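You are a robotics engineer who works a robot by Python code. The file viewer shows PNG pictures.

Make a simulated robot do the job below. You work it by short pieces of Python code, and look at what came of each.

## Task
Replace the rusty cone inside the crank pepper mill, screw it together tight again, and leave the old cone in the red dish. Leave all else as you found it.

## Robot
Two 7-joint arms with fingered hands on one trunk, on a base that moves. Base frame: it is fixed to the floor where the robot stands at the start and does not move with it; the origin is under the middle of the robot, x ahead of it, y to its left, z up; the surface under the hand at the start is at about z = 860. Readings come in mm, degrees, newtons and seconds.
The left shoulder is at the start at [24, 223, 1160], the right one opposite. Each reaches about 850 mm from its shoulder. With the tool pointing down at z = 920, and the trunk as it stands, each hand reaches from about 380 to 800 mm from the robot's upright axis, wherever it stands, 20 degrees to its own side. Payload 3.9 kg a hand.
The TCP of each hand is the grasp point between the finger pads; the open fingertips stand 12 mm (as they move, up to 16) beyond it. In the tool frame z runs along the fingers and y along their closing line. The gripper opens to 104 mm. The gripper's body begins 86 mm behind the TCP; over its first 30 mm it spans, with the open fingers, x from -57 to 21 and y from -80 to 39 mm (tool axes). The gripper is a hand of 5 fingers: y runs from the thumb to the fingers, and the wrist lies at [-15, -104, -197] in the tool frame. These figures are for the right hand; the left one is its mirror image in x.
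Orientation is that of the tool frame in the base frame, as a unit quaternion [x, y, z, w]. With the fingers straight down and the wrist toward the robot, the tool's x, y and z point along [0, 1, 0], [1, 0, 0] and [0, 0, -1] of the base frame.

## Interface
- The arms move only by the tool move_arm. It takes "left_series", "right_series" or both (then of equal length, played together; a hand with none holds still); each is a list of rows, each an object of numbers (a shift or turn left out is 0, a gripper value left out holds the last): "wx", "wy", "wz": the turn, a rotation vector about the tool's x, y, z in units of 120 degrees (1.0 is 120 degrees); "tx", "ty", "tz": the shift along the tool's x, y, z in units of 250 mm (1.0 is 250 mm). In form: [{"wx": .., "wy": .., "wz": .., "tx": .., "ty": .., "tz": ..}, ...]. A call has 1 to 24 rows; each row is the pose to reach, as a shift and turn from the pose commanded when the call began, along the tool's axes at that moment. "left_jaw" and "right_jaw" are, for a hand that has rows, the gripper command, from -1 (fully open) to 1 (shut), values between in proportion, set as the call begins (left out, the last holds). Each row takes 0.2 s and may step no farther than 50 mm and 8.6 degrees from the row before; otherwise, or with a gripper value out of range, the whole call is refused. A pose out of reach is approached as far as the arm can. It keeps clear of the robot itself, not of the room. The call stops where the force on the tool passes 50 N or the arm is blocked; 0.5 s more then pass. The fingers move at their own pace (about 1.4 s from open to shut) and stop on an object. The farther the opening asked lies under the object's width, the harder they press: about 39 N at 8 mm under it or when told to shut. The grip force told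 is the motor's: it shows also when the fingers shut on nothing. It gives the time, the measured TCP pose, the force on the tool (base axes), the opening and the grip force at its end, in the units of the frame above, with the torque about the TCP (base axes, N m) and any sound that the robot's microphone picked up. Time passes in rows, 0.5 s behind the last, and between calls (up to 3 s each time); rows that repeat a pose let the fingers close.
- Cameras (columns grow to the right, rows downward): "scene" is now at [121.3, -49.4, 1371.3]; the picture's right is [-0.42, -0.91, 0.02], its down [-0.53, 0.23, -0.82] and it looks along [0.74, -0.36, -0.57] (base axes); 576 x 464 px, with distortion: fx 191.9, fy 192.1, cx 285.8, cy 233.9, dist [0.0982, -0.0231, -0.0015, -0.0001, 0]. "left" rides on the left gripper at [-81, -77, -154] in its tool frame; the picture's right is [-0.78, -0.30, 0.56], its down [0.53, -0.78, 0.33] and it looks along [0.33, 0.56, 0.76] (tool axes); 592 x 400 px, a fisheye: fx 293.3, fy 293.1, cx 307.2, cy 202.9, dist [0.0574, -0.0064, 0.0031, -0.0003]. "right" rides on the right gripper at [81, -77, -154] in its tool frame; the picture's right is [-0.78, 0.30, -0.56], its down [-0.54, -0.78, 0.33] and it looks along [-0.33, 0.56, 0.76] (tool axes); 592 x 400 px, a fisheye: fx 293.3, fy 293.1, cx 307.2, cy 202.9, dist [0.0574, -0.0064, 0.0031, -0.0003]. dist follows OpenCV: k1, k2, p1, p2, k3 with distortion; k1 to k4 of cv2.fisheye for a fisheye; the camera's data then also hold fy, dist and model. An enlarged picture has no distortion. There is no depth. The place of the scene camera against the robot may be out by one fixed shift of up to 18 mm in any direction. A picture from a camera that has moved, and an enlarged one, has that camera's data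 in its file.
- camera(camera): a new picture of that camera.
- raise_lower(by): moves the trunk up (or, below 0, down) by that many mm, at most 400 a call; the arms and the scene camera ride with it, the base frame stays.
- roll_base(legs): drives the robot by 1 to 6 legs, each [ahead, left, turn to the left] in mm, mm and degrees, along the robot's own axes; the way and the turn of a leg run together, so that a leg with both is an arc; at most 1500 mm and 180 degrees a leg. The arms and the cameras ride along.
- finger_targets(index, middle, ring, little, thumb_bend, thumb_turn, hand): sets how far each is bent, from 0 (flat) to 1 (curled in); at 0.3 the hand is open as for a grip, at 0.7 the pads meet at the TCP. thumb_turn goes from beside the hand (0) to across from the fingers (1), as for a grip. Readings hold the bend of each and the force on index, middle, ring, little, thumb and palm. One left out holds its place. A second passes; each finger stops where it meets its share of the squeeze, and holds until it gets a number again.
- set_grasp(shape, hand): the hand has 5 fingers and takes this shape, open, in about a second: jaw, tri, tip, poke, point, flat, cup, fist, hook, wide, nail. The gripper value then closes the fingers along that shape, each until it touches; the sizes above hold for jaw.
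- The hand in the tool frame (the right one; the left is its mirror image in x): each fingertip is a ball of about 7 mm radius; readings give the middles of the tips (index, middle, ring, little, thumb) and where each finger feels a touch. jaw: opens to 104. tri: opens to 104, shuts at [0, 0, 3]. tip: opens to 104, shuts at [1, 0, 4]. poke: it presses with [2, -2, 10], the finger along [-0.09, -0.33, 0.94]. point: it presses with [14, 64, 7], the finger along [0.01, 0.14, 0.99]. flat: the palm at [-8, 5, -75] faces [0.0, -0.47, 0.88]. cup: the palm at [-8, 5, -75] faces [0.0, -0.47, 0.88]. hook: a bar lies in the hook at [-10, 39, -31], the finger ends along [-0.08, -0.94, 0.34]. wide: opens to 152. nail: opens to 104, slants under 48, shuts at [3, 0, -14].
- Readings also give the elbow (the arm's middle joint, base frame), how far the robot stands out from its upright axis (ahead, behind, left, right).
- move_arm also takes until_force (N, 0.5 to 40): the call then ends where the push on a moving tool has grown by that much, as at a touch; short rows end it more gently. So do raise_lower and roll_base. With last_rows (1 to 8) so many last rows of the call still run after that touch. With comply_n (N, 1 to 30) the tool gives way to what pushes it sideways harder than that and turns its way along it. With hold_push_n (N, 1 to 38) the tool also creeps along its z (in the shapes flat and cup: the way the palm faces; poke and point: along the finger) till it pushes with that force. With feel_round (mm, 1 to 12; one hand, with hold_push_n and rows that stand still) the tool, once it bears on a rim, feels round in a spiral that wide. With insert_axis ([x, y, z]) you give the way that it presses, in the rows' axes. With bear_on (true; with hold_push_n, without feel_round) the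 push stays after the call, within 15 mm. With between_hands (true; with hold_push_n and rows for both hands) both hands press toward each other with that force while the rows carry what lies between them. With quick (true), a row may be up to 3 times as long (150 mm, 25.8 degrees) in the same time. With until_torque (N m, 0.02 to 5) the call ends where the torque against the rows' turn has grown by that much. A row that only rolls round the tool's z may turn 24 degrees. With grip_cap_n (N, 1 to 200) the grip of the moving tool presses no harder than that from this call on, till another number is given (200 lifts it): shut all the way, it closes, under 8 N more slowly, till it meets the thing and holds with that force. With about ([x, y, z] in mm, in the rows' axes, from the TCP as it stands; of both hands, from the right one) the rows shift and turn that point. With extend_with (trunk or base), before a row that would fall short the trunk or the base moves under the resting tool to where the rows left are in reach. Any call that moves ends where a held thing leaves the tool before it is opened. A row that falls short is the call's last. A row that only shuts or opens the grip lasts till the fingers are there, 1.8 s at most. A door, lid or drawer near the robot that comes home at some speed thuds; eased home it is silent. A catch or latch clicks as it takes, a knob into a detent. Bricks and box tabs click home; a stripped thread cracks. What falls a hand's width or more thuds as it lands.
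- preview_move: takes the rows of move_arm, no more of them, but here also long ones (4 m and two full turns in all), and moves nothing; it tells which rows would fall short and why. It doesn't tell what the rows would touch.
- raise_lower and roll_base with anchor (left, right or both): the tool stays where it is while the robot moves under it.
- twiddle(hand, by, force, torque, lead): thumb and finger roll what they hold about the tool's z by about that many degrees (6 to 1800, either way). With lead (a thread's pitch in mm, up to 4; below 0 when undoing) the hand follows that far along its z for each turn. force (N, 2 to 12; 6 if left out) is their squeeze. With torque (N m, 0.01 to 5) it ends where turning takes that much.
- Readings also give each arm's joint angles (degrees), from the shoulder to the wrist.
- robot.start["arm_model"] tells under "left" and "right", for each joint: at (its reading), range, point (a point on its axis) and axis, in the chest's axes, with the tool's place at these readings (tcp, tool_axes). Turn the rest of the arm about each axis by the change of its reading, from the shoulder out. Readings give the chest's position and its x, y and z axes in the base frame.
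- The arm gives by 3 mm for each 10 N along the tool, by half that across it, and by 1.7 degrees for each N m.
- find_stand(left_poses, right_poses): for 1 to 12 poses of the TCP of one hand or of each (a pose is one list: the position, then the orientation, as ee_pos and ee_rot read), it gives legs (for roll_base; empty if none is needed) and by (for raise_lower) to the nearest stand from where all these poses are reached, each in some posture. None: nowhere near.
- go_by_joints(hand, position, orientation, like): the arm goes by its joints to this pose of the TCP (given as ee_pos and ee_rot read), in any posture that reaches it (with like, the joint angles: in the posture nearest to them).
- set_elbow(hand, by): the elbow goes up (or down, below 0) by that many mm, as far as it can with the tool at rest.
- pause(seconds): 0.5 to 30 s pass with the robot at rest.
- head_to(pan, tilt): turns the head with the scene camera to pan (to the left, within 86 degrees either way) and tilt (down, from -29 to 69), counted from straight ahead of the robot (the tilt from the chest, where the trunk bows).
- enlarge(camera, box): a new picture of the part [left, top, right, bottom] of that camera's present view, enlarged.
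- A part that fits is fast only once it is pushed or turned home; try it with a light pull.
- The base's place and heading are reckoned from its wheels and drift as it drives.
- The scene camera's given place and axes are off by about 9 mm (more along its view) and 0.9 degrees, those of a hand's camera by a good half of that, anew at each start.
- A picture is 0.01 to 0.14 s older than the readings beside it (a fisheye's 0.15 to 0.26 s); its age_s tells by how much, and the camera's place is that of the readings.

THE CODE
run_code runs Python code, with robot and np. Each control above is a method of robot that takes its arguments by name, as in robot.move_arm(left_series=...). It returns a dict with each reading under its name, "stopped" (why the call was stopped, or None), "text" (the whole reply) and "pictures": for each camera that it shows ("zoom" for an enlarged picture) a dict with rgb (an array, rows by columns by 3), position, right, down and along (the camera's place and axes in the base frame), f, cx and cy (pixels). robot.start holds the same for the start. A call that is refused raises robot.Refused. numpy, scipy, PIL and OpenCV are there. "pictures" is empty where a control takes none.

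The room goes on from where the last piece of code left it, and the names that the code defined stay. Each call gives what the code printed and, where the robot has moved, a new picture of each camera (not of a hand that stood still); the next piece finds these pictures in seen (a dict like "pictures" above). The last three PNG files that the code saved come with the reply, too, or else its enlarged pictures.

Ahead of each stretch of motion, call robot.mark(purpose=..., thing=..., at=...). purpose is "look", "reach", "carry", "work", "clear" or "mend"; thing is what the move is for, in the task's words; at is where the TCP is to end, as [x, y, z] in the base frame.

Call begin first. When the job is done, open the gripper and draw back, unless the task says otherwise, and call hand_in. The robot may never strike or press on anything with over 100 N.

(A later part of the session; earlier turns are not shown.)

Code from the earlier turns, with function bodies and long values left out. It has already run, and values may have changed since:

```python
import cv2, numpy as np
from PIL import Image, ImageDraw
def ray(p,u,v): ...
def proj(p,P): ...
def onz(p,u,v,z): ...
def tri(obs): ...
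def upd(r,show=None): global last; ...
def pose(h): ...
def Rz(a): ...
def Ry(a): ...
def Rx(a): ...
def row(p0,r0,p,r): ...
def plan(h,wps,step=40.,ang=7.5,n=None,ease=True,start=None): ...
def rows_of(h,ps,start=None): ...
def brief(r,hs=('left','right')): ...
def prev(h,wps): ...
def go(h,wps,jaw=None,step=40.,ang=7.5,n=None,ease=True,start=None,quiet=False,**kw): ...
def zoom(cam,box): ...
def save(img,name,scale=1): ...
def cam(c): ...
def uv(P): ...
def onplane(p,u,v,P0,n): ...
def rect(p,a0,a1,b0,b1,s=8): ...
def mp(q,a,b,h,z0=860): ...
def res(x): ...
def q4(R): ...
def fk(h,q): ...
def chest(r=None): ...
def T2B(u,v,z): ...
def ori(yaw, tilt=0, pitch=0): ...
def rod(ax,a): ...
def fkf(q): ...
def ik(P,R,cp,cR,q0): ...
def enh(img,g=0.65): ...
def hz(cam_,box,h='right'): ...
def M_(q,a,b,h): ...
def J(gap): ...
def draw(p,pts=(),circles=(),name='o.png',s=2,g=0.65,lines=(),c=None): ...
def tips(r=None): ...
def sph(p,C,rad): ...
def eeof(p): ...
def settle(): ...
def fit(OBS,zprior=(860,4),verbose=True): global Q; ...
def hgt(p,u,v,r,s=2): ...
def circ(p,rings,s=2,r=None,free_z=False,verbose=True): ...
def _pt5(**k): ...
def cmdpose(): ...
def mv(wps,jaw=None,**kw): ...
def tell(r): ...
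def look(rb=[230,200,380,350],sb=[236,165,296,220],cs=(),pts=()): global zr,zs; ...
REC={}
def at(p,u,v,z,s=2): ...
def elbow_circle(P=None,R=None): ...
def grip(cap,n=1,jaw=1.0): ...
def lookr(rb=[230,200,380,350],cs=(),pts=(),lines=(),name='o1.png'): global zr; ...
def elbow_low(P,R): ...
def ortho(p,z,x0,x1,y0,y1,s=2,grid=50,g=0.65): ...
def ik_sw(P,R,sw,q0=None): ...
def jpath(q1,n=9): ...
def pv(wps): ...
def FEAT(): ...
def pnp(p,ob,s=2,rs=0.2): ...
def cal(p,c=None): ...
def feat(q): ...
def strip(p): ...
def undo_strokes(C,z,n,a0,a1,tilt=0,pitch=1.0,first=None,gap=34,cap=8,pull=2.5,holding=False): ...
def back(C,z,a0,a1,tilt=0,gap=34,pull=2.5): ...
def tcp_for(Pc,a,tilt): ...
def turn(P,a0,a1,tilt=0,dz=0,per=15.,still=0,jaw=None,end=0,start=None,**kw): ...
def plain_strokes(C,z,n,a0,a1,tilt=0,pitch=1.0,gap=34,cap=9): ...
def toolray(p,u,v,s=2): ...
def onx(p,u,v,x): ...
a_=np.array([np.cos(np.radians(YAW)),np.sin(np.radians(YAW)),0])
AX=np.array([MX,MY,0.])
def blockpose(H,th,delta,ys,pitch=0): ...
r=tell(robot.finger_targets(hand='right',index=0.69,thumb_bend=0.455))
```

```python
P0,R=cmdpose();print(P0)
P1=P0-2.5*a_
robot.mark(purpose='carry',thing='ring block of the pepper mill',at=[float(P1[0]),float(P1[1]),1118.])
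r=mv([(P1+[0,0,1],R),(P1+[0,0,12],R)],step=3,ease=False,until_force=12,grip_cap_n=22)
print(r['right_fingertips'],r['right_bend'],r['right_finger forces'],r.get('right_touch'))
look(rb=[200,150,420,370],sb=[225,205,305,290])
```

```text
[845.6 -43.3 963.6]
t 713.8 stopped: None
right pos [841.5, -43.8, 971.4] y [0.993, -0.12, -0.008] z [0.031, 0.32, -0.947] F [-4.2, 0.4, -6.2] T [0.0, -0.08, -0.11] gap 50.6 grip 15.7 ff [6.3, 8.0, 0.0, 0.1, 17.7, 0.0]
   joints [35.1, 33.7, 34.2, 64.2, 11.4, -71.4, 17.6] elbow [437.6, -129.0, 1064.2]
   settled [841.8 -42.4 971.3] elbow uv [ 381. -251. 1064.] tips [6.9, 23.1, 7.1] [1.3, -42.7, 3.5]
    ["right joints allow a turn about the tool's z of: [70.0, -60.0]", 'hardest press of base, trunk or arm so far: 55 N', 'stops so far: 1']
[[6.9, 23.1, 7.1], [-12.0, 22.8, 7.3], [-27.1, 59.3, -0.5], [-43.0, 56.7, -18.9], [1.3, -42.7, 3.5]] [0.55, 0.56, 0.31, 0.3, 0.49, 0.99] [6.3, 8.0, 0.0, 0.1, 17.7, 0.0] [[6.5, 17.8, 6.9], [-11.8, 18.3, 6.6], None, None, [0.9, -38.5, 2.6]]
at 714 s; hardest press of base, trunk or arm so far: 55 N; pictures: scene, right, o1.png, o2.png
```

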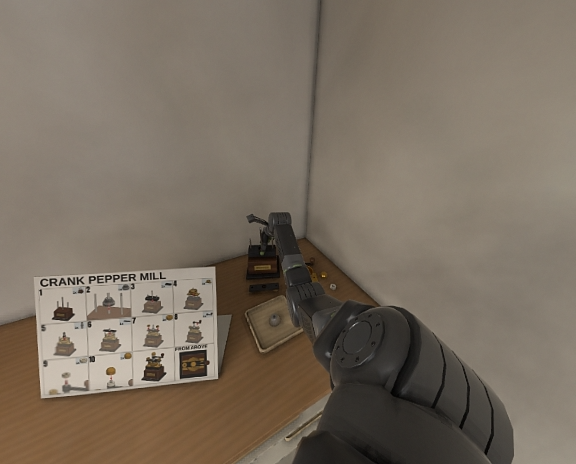

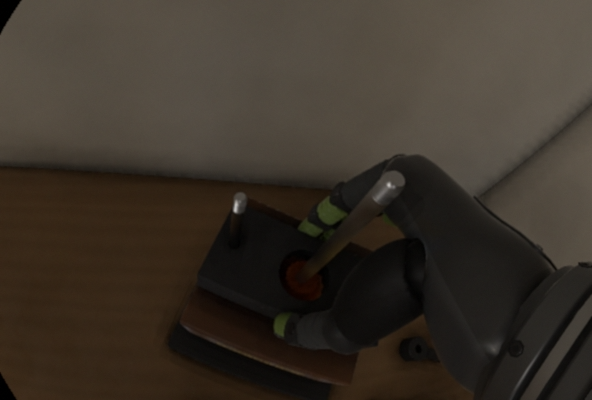

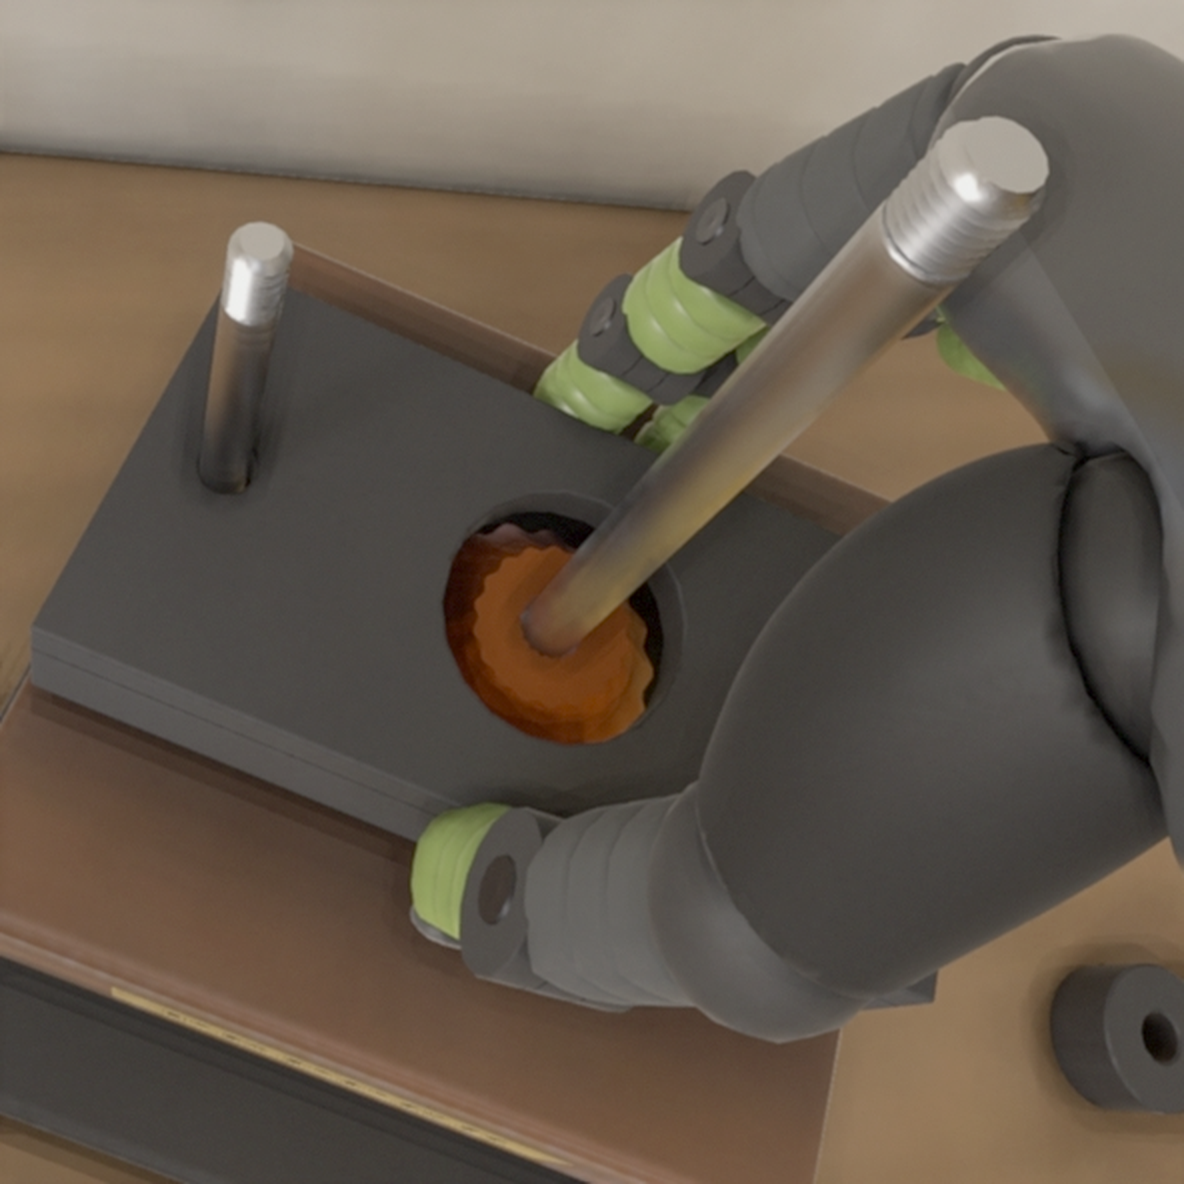

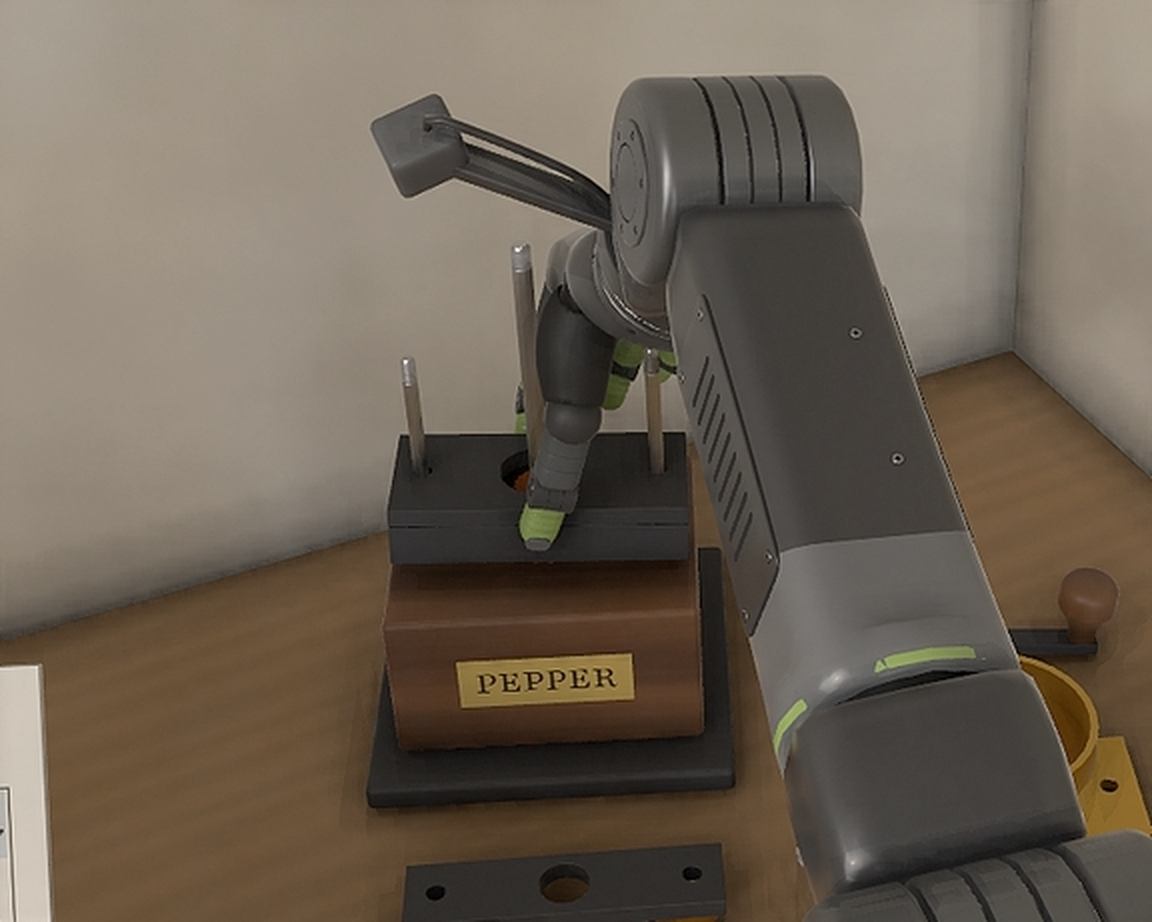

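```python
P0,R=cmdpose();print(P0)
P1=P0-2.5*a_
r=mv([(P1+[0,0,6],R),(np.array([P1[0],P1[1],1030.]),R)],step=5,ease=False,until_force=6,grip_cap_n=22)
print(r['right_fingertips'],r['right_bend'],r['right_finger forces'],r.get('right_touch'))
look(rb=[200,150,420,370],sb=[225,205,305,290])
```

```text
[843.5 -43.2 975.4]
t 716.8 stopped: stopped in row 12 (right hand): the force on the tool changed by as much as was asked; the commanded pose now lies on the row's line, as far along as the tool got
right pos [840.1, -42.5, 1020.7] y [0.992, -0.123, -0.002] z [0.038, 0.321, -0.946] F [-1.0, 1.2, -4.9] T [0.0, -0.03, -0.11] gap 50.9 grip 16.7 ff [6.6, 8.5, 0.0, 0.1, 16.7, 0.1]
   joints [38.3, 35.5, 32.9, 68.2, 11.1, -78.2, 18.7] elbow [447.9, -124.1, 1079.4]
   settled [ 840.1  -42.1 1020.9] elbow uv [ 392. -250. 1079.] tips [6.6, 23.6, 6.6] [-0.5, -41.5, 3.8]
    ["right joints allow a turn about the tool's z of: [70.0, -70.0]", 'hardest press of base, trunk or arm so far: 55 N', 'stops so far: 1', "stopped in row 12 (right hand): the force on the tool changed by as much as was asked; the commanded pose now lies on the row's line, as far along as the tool got"]
[[6.6, 23.6, 6.6], [-11.2, 23.3, 7.3], [-27.1, 59.3, -0.5], [-43.0, 56.7, -18.9], [-0.5, -41.5, 3.8]] [0.54, 0.55, 0.31, 0.3, 0.51, 1.0] [6.6, 8.5, 0.0, 0.1, 16.7, 0.1] [[7.3, 20.6, 7.0], [-12.3, 19.6, 6.5], None, None, [0.5, -35.9, 2.6]]
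at 717 s; hardest press of base, trunk or arm so far: 55 N; pictures: scene, right, o1.png, o2.png
```

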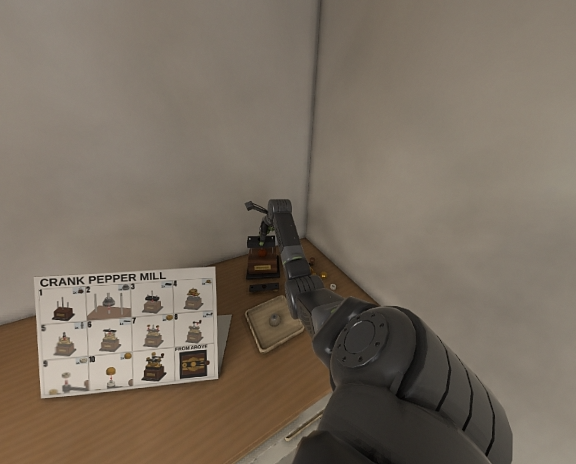

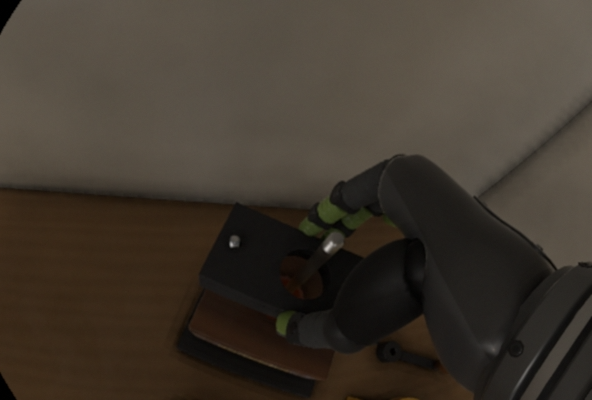

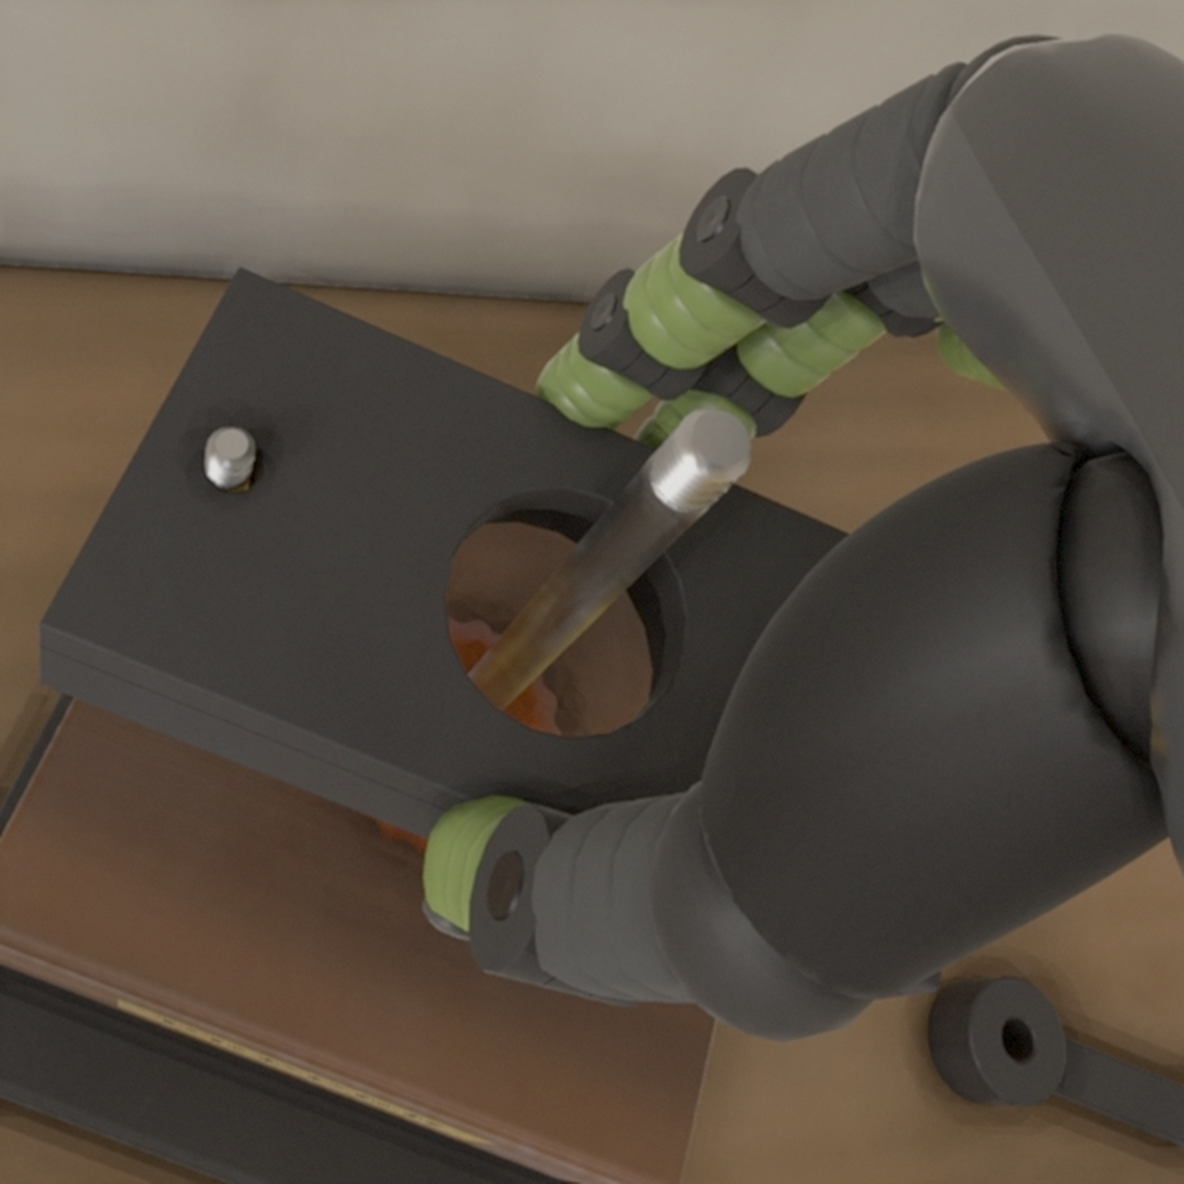

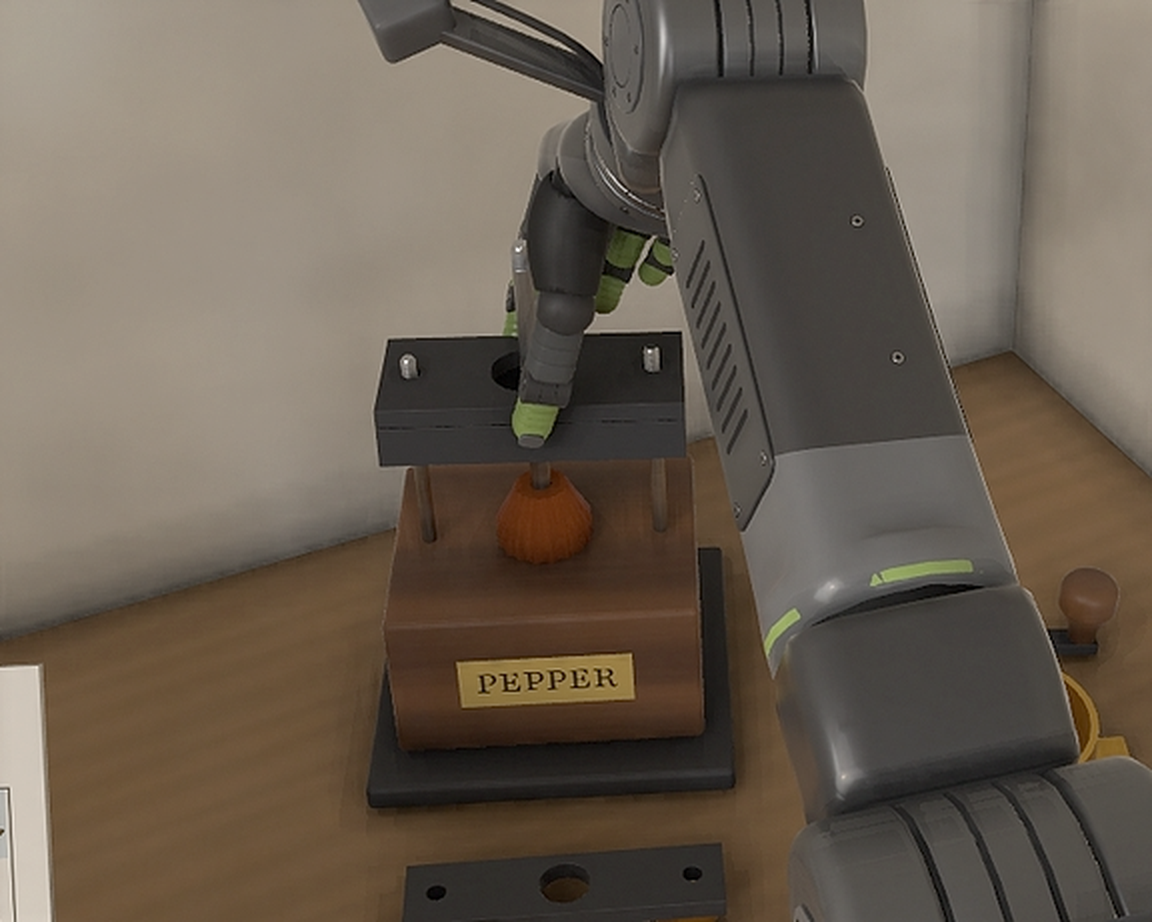

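```python
P0,R=cmdpose();print(P0)
def yaw_about(P,R,C,d):
    Z=Rz(d);return np.array([C[0],C[1],0])+Z.apply(np.array(P)-[C[0],C[1],0]),Z*R
P1,R1=yaw_about(P0,R,AX,-3)
r=mv([(P1+[0,0,3],R1),(np.array([P1[0],P1[1],1044.]),R1)],step=4,ang=1.5,ease=False,until_force=8,grip_cap_n=22)
print(r['right_fingertips'],r['right_bend'],r['right_finger forces'],r.get('right_touch'))
look(rb=[200,150,420,370],sb=[225,205,305,290])
```

```text
[ 841.2  -42.8 1020.5]
t 718.8 stopped: None
right pos [840.9, -41.7, 1044.1] y [0.986, -0.168, -0.005] z [0.05, 0.321, -0.946] F [-1.0, 1.1, -6.3] T [0.01, -0.03, 0.02] gap 50.9 grip 16.8 ff [6.1, 9.1, 0.1, 0.0, 16.9, 0.0]
   joints [40.4, 35.9, 31.8, 69.8, 8.8, -81.1, 21.8] elbow [453.7, -122.2, 1087.4]
   settled [ 841.   -41.2 1043.7] elbow uv [ 398. -250. 1087.] tips [6.6, 23.6, 6.6] [-1.9, -40.8, 1.9]
    ["right joints allow a turn about the tool's z of: [70.0, -70.0]", 'hardest press of base, trunk or arm so far: 55 N', 'stops so far: 1']
[[6.6, 23.6, 6.6], [-11.3, 24.4, 7.4], [-27.1, 59.3, -0.5], [-43.0, 56.7, -18.9], [-1.9, -40.8, 1.9]] [0.54, 0.55, 0.31, 0.3, 0.51, 1.0] [6.1, 9.1, 0.1, 0.0, 16.9, 0.0] [[7.1, 19.0, 6.2], [-12.2, 19.8, 7.1], None, None, [-2.4, -36.1, 3.2]]
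at 719 s; hardest press of base, trunk or arm so far: 55 N; pictures: scene, right, o1.png, o2.png
```

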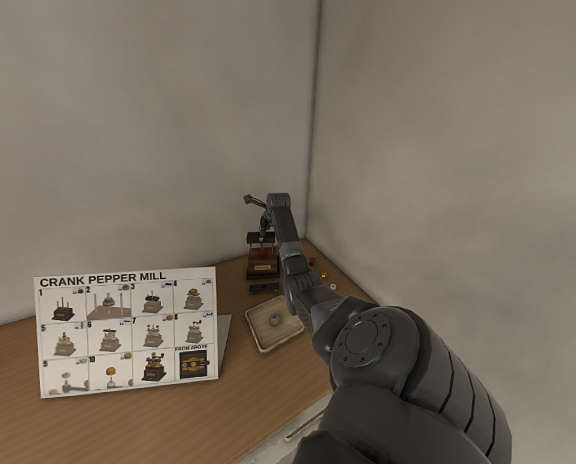

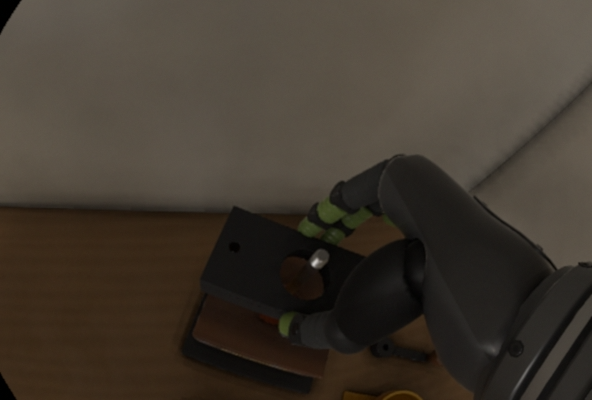

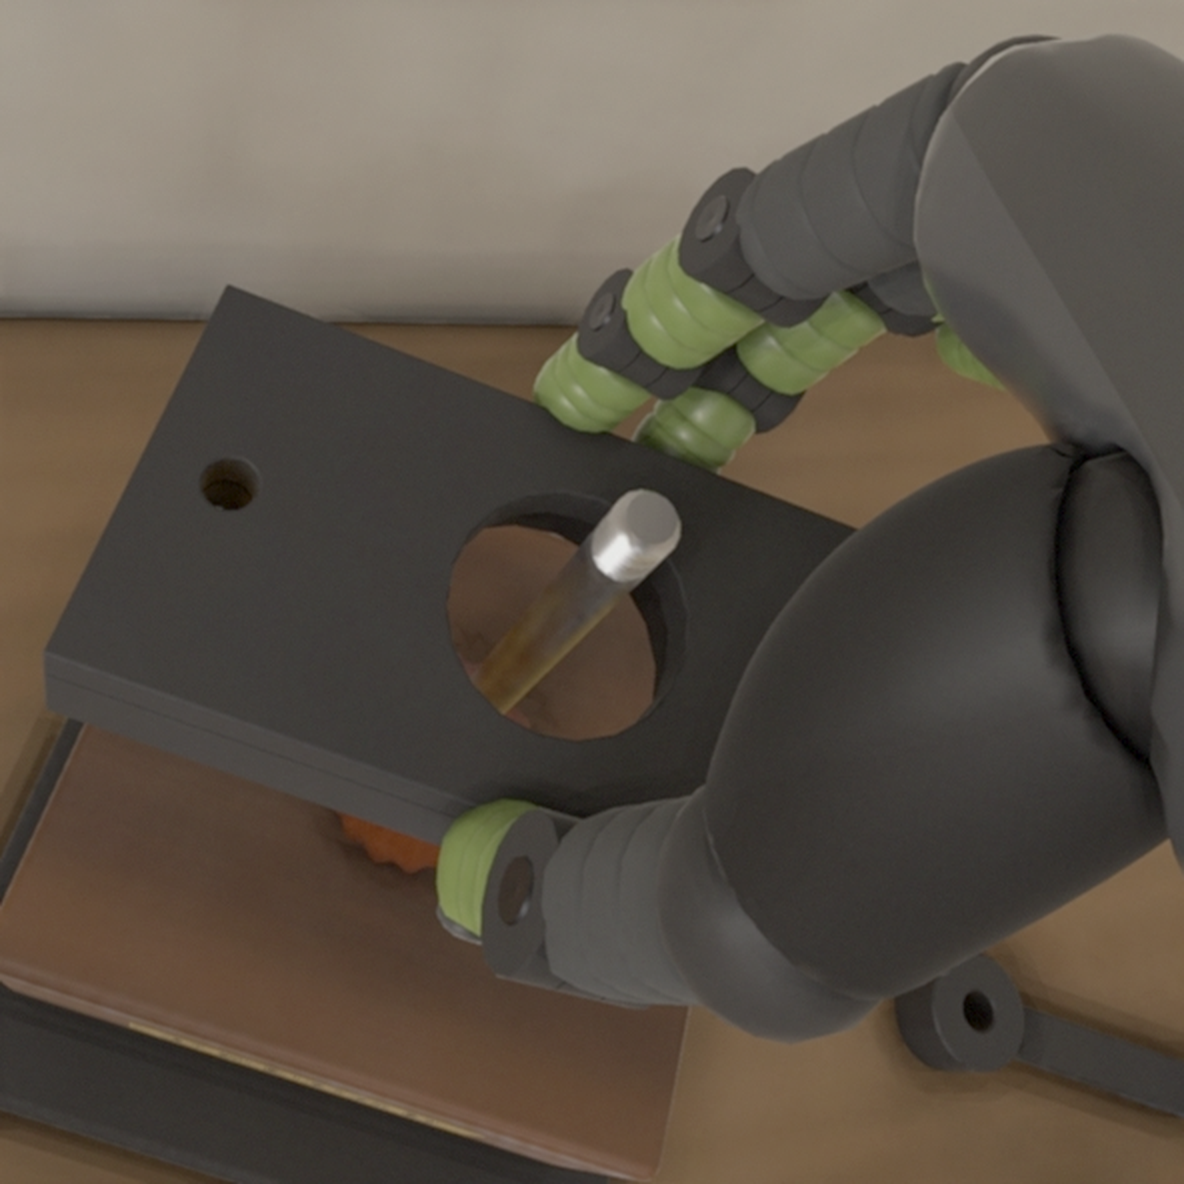

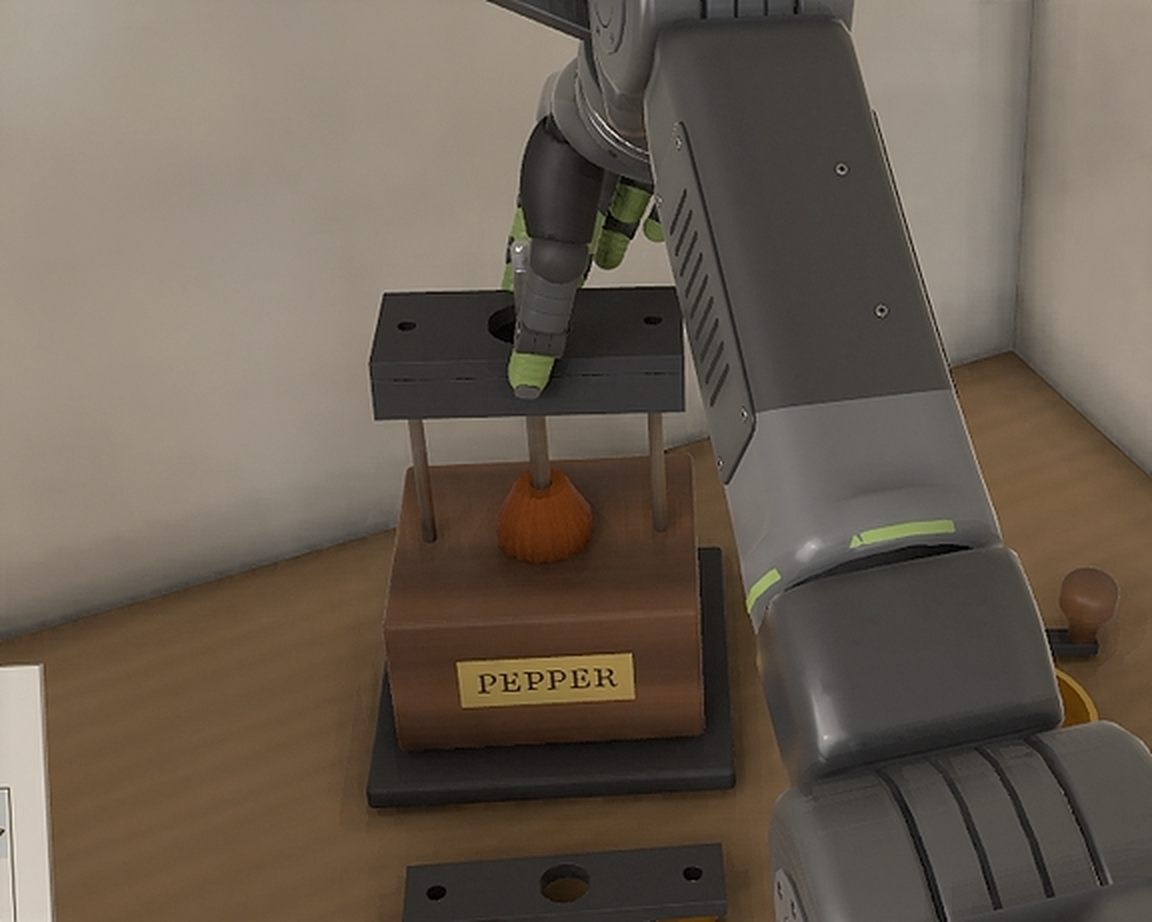

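```python
REC['block_1044']=dict(cmd=cmdpose(),z=zr,zs=zs)
P0,R=cmdpose();print(P0)
off=P0-AX;off[2]=0
BT=np.array([604,-215,884.])+off
print(BT,elbow_low(BT,R))
for yw in (0,10,20):
    P_,R_=yaw_about(BT,R,BT-off,yw);print(yw,elbow_low(P_,R_));pv([(np.array([P0[0],P0[1],1122.]),R),(P_+[0,0,100],R_),(P_,R_)])
zs=hz('scene',[225,215,385,375])
Image.fromarray(ortho(zs,861,380,900,-420,80,s=2)).save('o2.png')
```

```text
[ 840.4  -43.2 1043.9]
[ 613.1 -220.3  884. ] ('L', 402, 'lowest', array([ 244.9, -157.4,  950.2]), array([ 188., -222.,  950.]), 'min v', -505)
0 ('L', 402, 'lowest', array([ 244.9, -157.4,  950.2]), array([ 188., -222.,  950.]), 'min v', -505)
every row is in reach
10 ('L', 419, 'lowest', array([ 259.9, -167.2,  954.3]), array([ 200., -236.,  954.]), 'min v', -505)
every row is in reach
20 ('L', 437, 'lowest', array([ 275.9, -177.3,  959.8]), array([ 212., -250.,  960.]), 'min v', -504)
every row is in reach
at 719 s; hardest press of base, trunk or arm so far: 55 N; pictures: scene, o2.png
```

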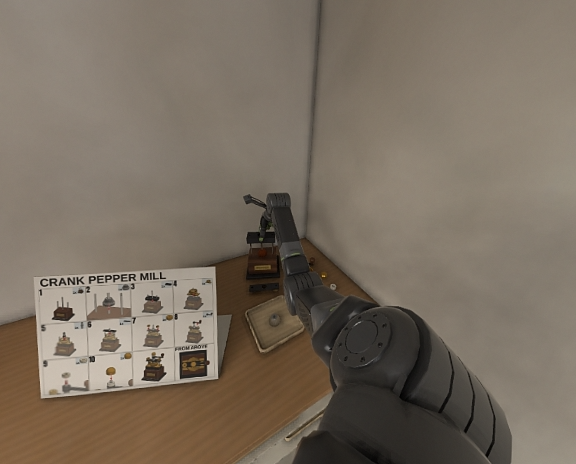

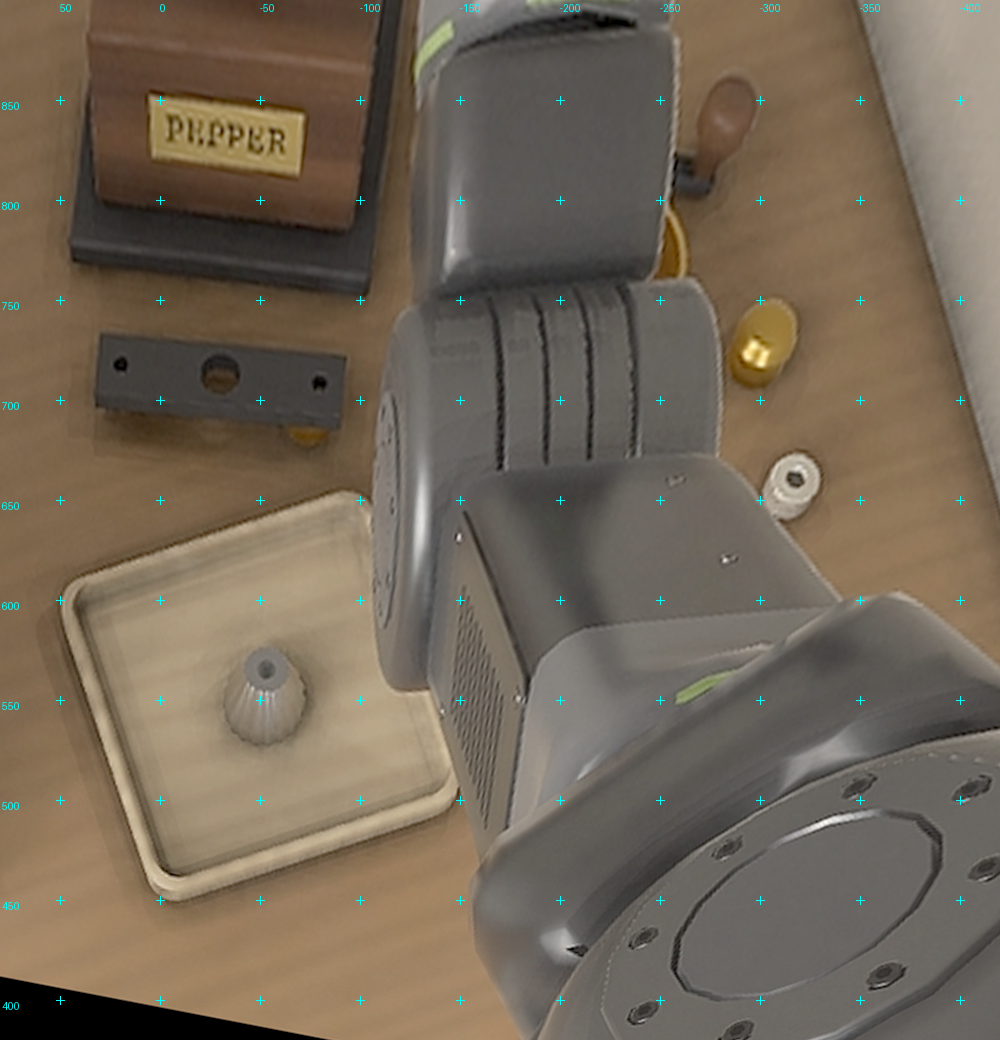

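```python
r=mv([(np.array([P0[0],P0[1],1062.]),R)],step=5,ease=False,until_force=6,grip_cap_n=22)
REC['block_above']=dict(cmd=cmdpose(),z=hz('right',[200,150,420,370]),zs=hz('scene',[225,205,305,290]))
print(r['right_fingertips'],r['right_finger forces'])
if not r['stopped']:
    robot.mark(purpose='carry',thing='ring block of the pepper mill',at=list(map(float,BT)))
    r=mv([(np.array([P0[0],P0[1],1122.]),R)],step=16,grip_cap_n=22)
    print(r['right_fingertips'],r['right_finger forces'])
    if r['right_finger_gap']>45:
        r=mv([(np.array([790,-115,1122.]),R),(np.array([640,-218,1000.]),R),(BT+[0,0,20],R)],step=26,grip_cap_n=22)
print(r['right_fingertips'],r['right_finger forces'])
look(rb=[170,130,440,400],sb=[270,240,370,340])
draw(REC['block_above']['z'],name='o3.png')
```

```text
t 720.7 stopped: None
right pos [842.3, -44.2, 1061.9] y [0.986, -0.168, -0.004] z [0.051, 0.322, -0.945] F [1.1, -1.2, -6.0] T [-0.02, -0.03, -0.01] gap 50.9 grip 15.8 ff [6.8, 9.4, 0.1, 0.0, 16.1, 0.0]
   joints [42.0, 36.7, 31.1, 70.5, 8.6, -83.3, 21.9] elbow [460.4, -122.5, 1093.9]
   settled [ 840.8  -44.2 1061.9] elbow uv [ 404. -252. 1094.] tips [6.6, 23.6, 6.6] [-1.9, -40.8, 1.9]
    ["right joints allow a turn about the tool's z of: [70.0, -80.0]", 'hardest press of base, trunk or arm so far: 55 N', 'stops so far: 1']
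[[6.6, 23.6, 6.6], [-11.4, 25.4, 7.0], [-27.1, 59.3, -0.5], [-43.0, 56.7, -18.9], [-1.9, -40.8, 1.9]] [6.8, 9.4, 0.1, 0.0, 16.1, 0.0]
t 722.2 stopped: None
right pos [840.8, -43.3, 1122.4] y [0.986, -0.168, -0.004] z [0.051, 0.322, -0.945] F [-0.1, -0.1, -5.6] T [-0.03, -0.05, 0.01] gap 50.9 grip 15.9 ff [6.8, 9.5, 0.0, 0.1, 16.0, 0.0]
   joints [49.4, 39.4, 27.4, 70.5, 7.8, -89.7, 22.2] elbow [475.9, -115.3, 1124.0]
   settled [ 841.2  -43.  1122.6] elbow uv [ 421. -249. 1124.] tips [6.6, 23.6, 6.6] [-1.9, -40.8, 1.9]
    ["right joints allow a turn about the tool's z of: [70.0, -80.0]", 'hardest press of base, trunk or arm so far: 55 N', 'stops so far: 1']
[[6.6, 23.6, 6.6], [-11.4, 25.4, 7.0], [-27.1, 59.3, -0.5], [-43.0, 56.7, -18.9], [-1.9, -40.8, 1.9]] [6.8, 9.5, 0.0, 0.1, 16.0, 0.0]
t 726.1 stopped: None
right pos [612.3, -218.8, 904.6] y [0.985, -0.17, -0.0] z [0.056, 0.323, -0.945] F [0.5, -0.2, -4.7] T [0.01, -0.05, 0.03] gap 50.9 grip 15.7 ff [6.8, 9.3, 0.0, 0.1, 16.0, 0.0]
   joints [2.0, 9.0, 74.7, 110.7, 24.8, -86.2, -3.2] elbow [248.0, -162.7, 954.7]
   settled [ 613.3 -219.4  904.5] elbow uv [ 190. -228.  955.] tips [6.6, 23.6, 6.6] [-1.9, -40.8, 1.9]
    ["right joints allow a turn about the tool's z of: [220.0, -190.0]", 'hardest press of base, trunk or arm so far: 55 N', 'stops so far: 1']
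[[6.6, 23.6, 6.6], [-11.4, 25.4, 7.0], [-27.1, 59.3, -0.5], [-43.0, 56.7, -18.9], [-1.9, -40.8, 1.9]] [6.8, 9.3, 0.0, 0.1, 16.0, 0.0]
at 726 s; hardest press of base, trunk or arm so far: 55 N; pictures: scene, right, o1.png, o2.png, o3.png
```

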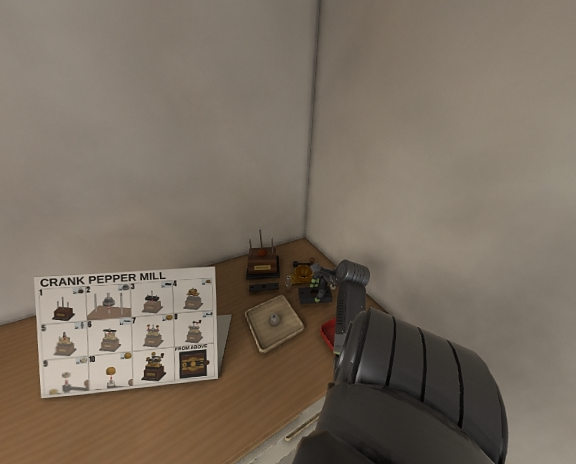

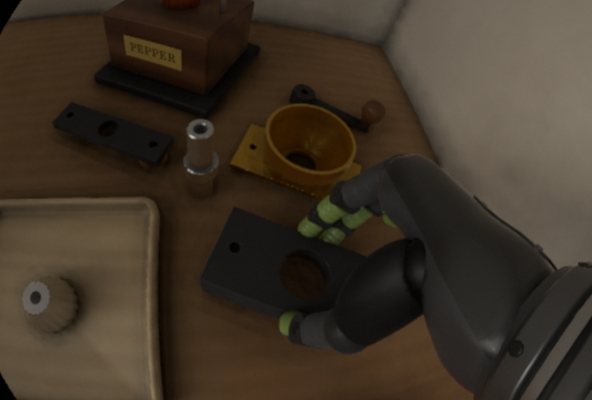

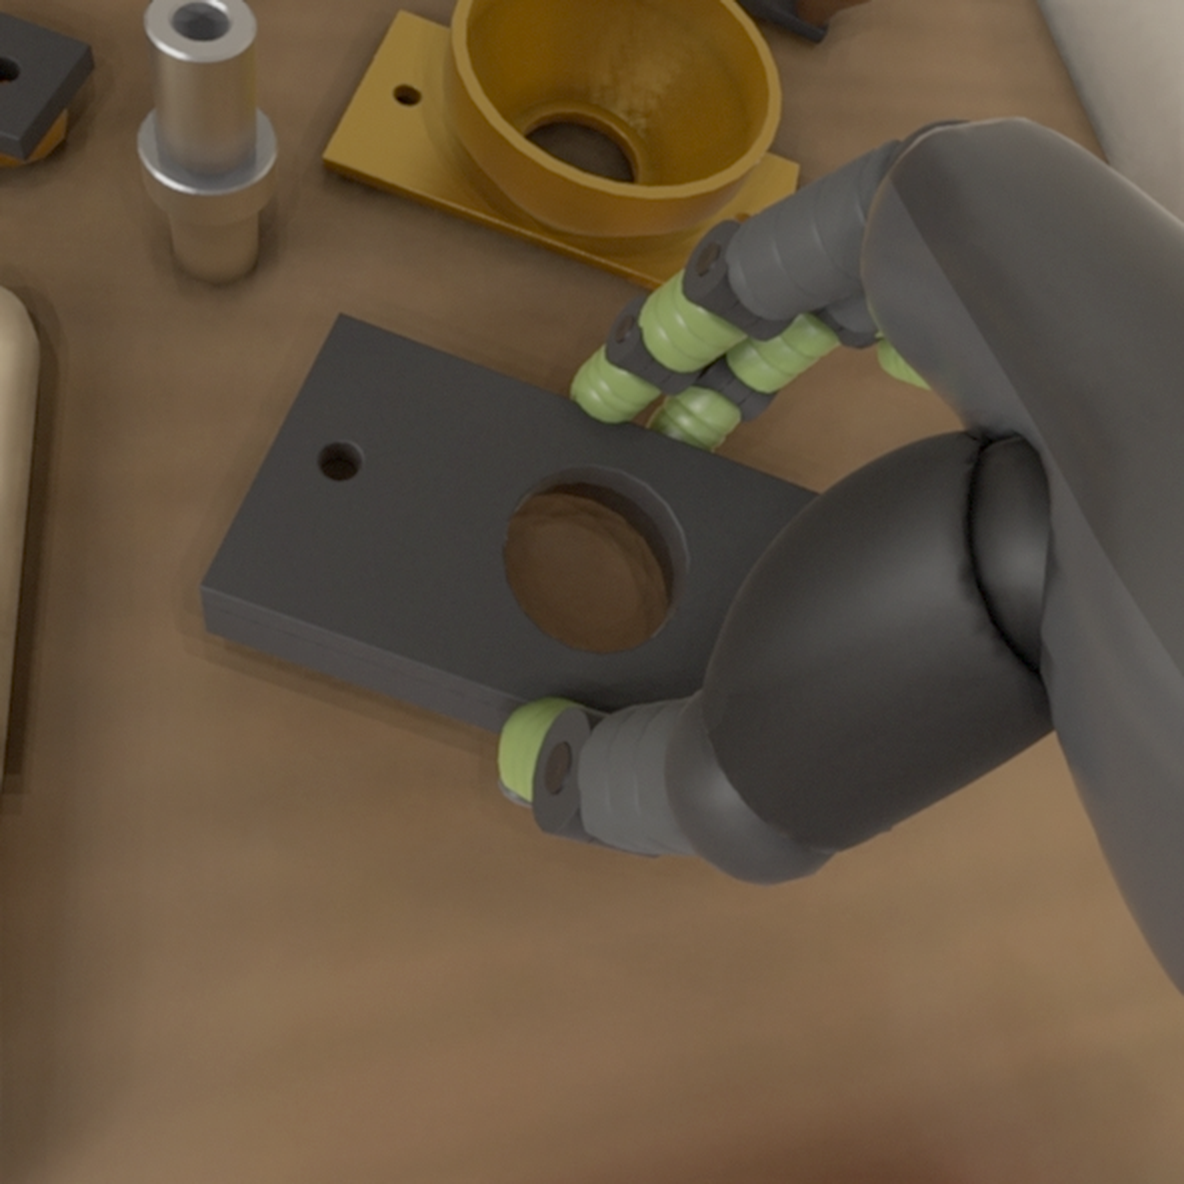

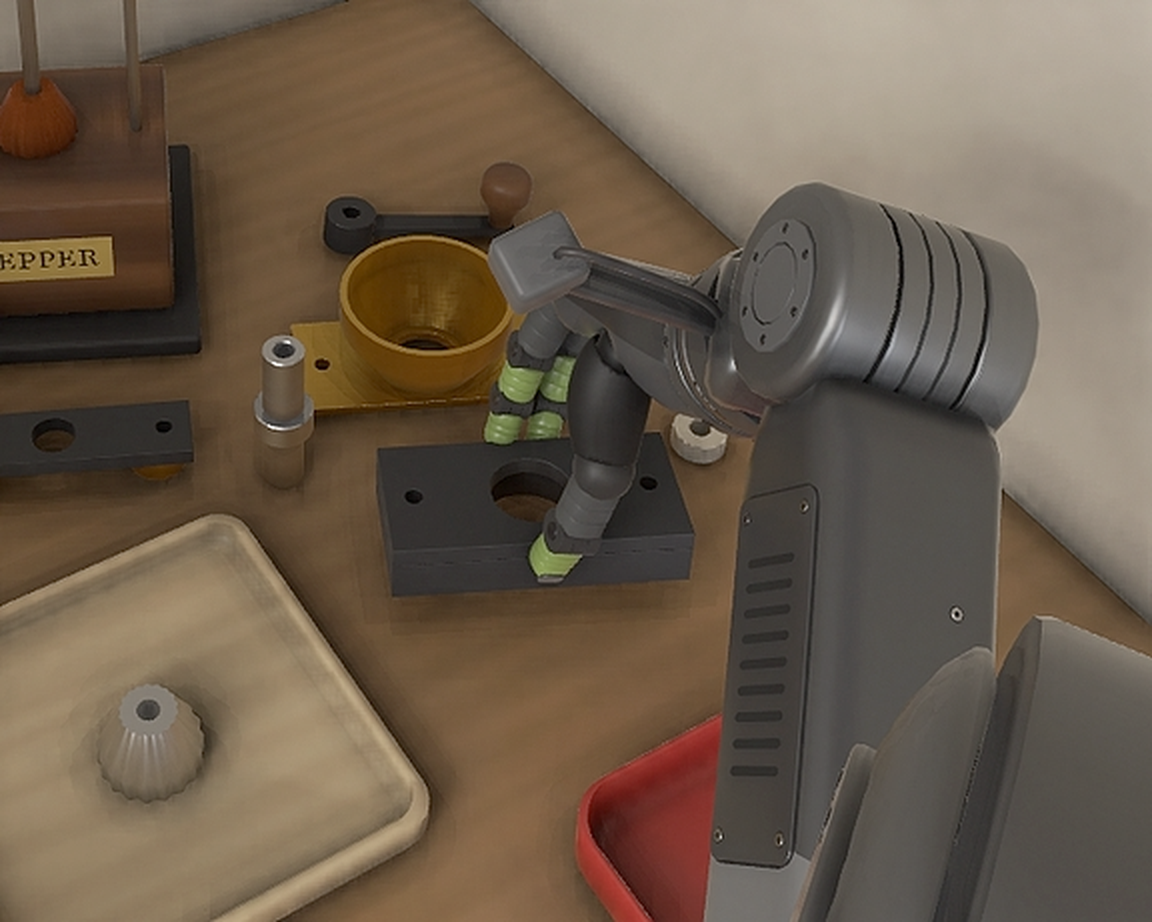

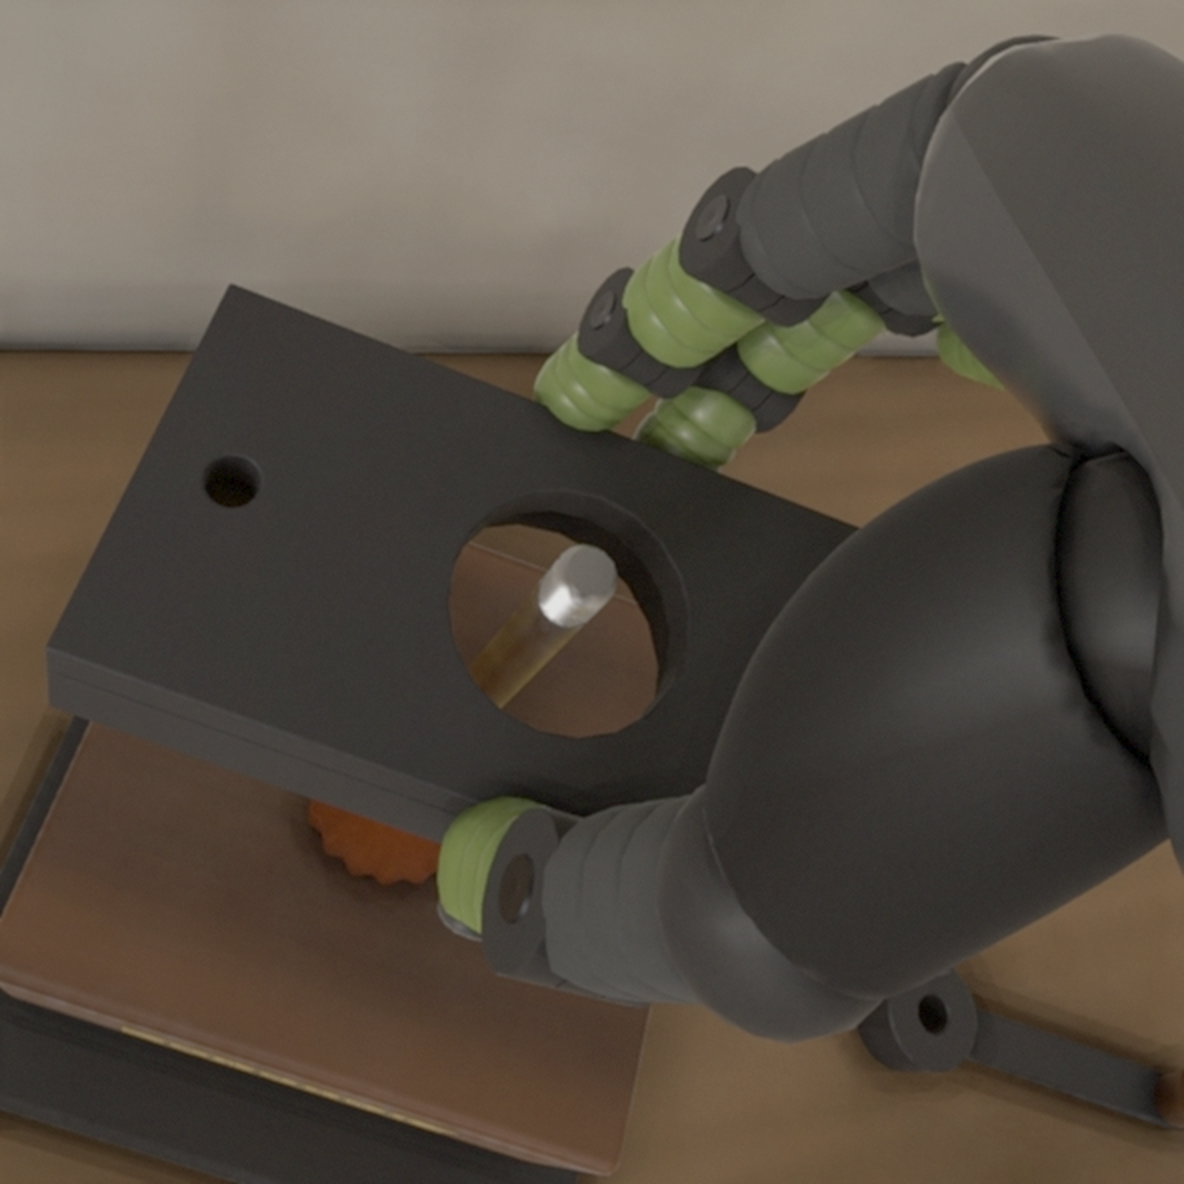

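```python
REC['block_hover']=dict(cmd=cmdpose(),z=zr)
r=mv([(BT+[0,0,-3],R)],step=4,ease=False,until_force=5.0,grip_cap_n=22)
lookr([200,150,420,370]);REC['block_tab']=dict(cmd=cmdpose(),z=zr)
print(cmdpose()[0],r['right_fingertips'],r['right_finger forces'])
```

```text
t 728.0 stopped: stopped in row 6 (right hand): the force on the tool changed by as much as was asked; the commanded pose now lies on the row's line, as far along as the tool got
right pos [612.9, -220.6, 888.5] y [0.985, -0.171, -0.003] z [0.053, 0.32, -0.946] F [-0.3, -0.2, -1.6] T [0.03, -0.12, 0.01] gap 51.3 grip 16.5 ff [6.8, 9.5, 0.0, 0.1, 16.5, 0.0]
   joints [1.5, 8.0, 74.9, 108.8, 25.2, -83.4, -4.5] elbow [245.0, -160.0, 952.7]
   settled [ 611.7 -221.9  888.1] elbow uv [ 188. -225.  953.] tips [6.6, 23.6, 6.6] [-1.9, -40.8, 1.9]
    ["right joints allow a turn about the tool's z of: [220.0, -190.0]", 'hardest press of base, trunk or arm so far: 55 N', 'stops so far: 1', "stopped in row 6 (right hand): the force on the tool changed by as much as was asked; the commanded pose now lies on the row's line, as far along as the tool got"]
[ 613.1 -220.2  887.1] [[6.6, 23.6, 6.6], [-11.4, 25.4, 7.0], [-27.1, 59.3, -0.5], [-43.0, 56.7, -18.9], [-1.9, -40.8, 1.9]] [6.8, 9.5, 0.0, 0.1, 16.5, 0.0]
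at 728 s; hardest press of base, trunk or arm so far: 55 N; pictures: scene, right, o1.png
```

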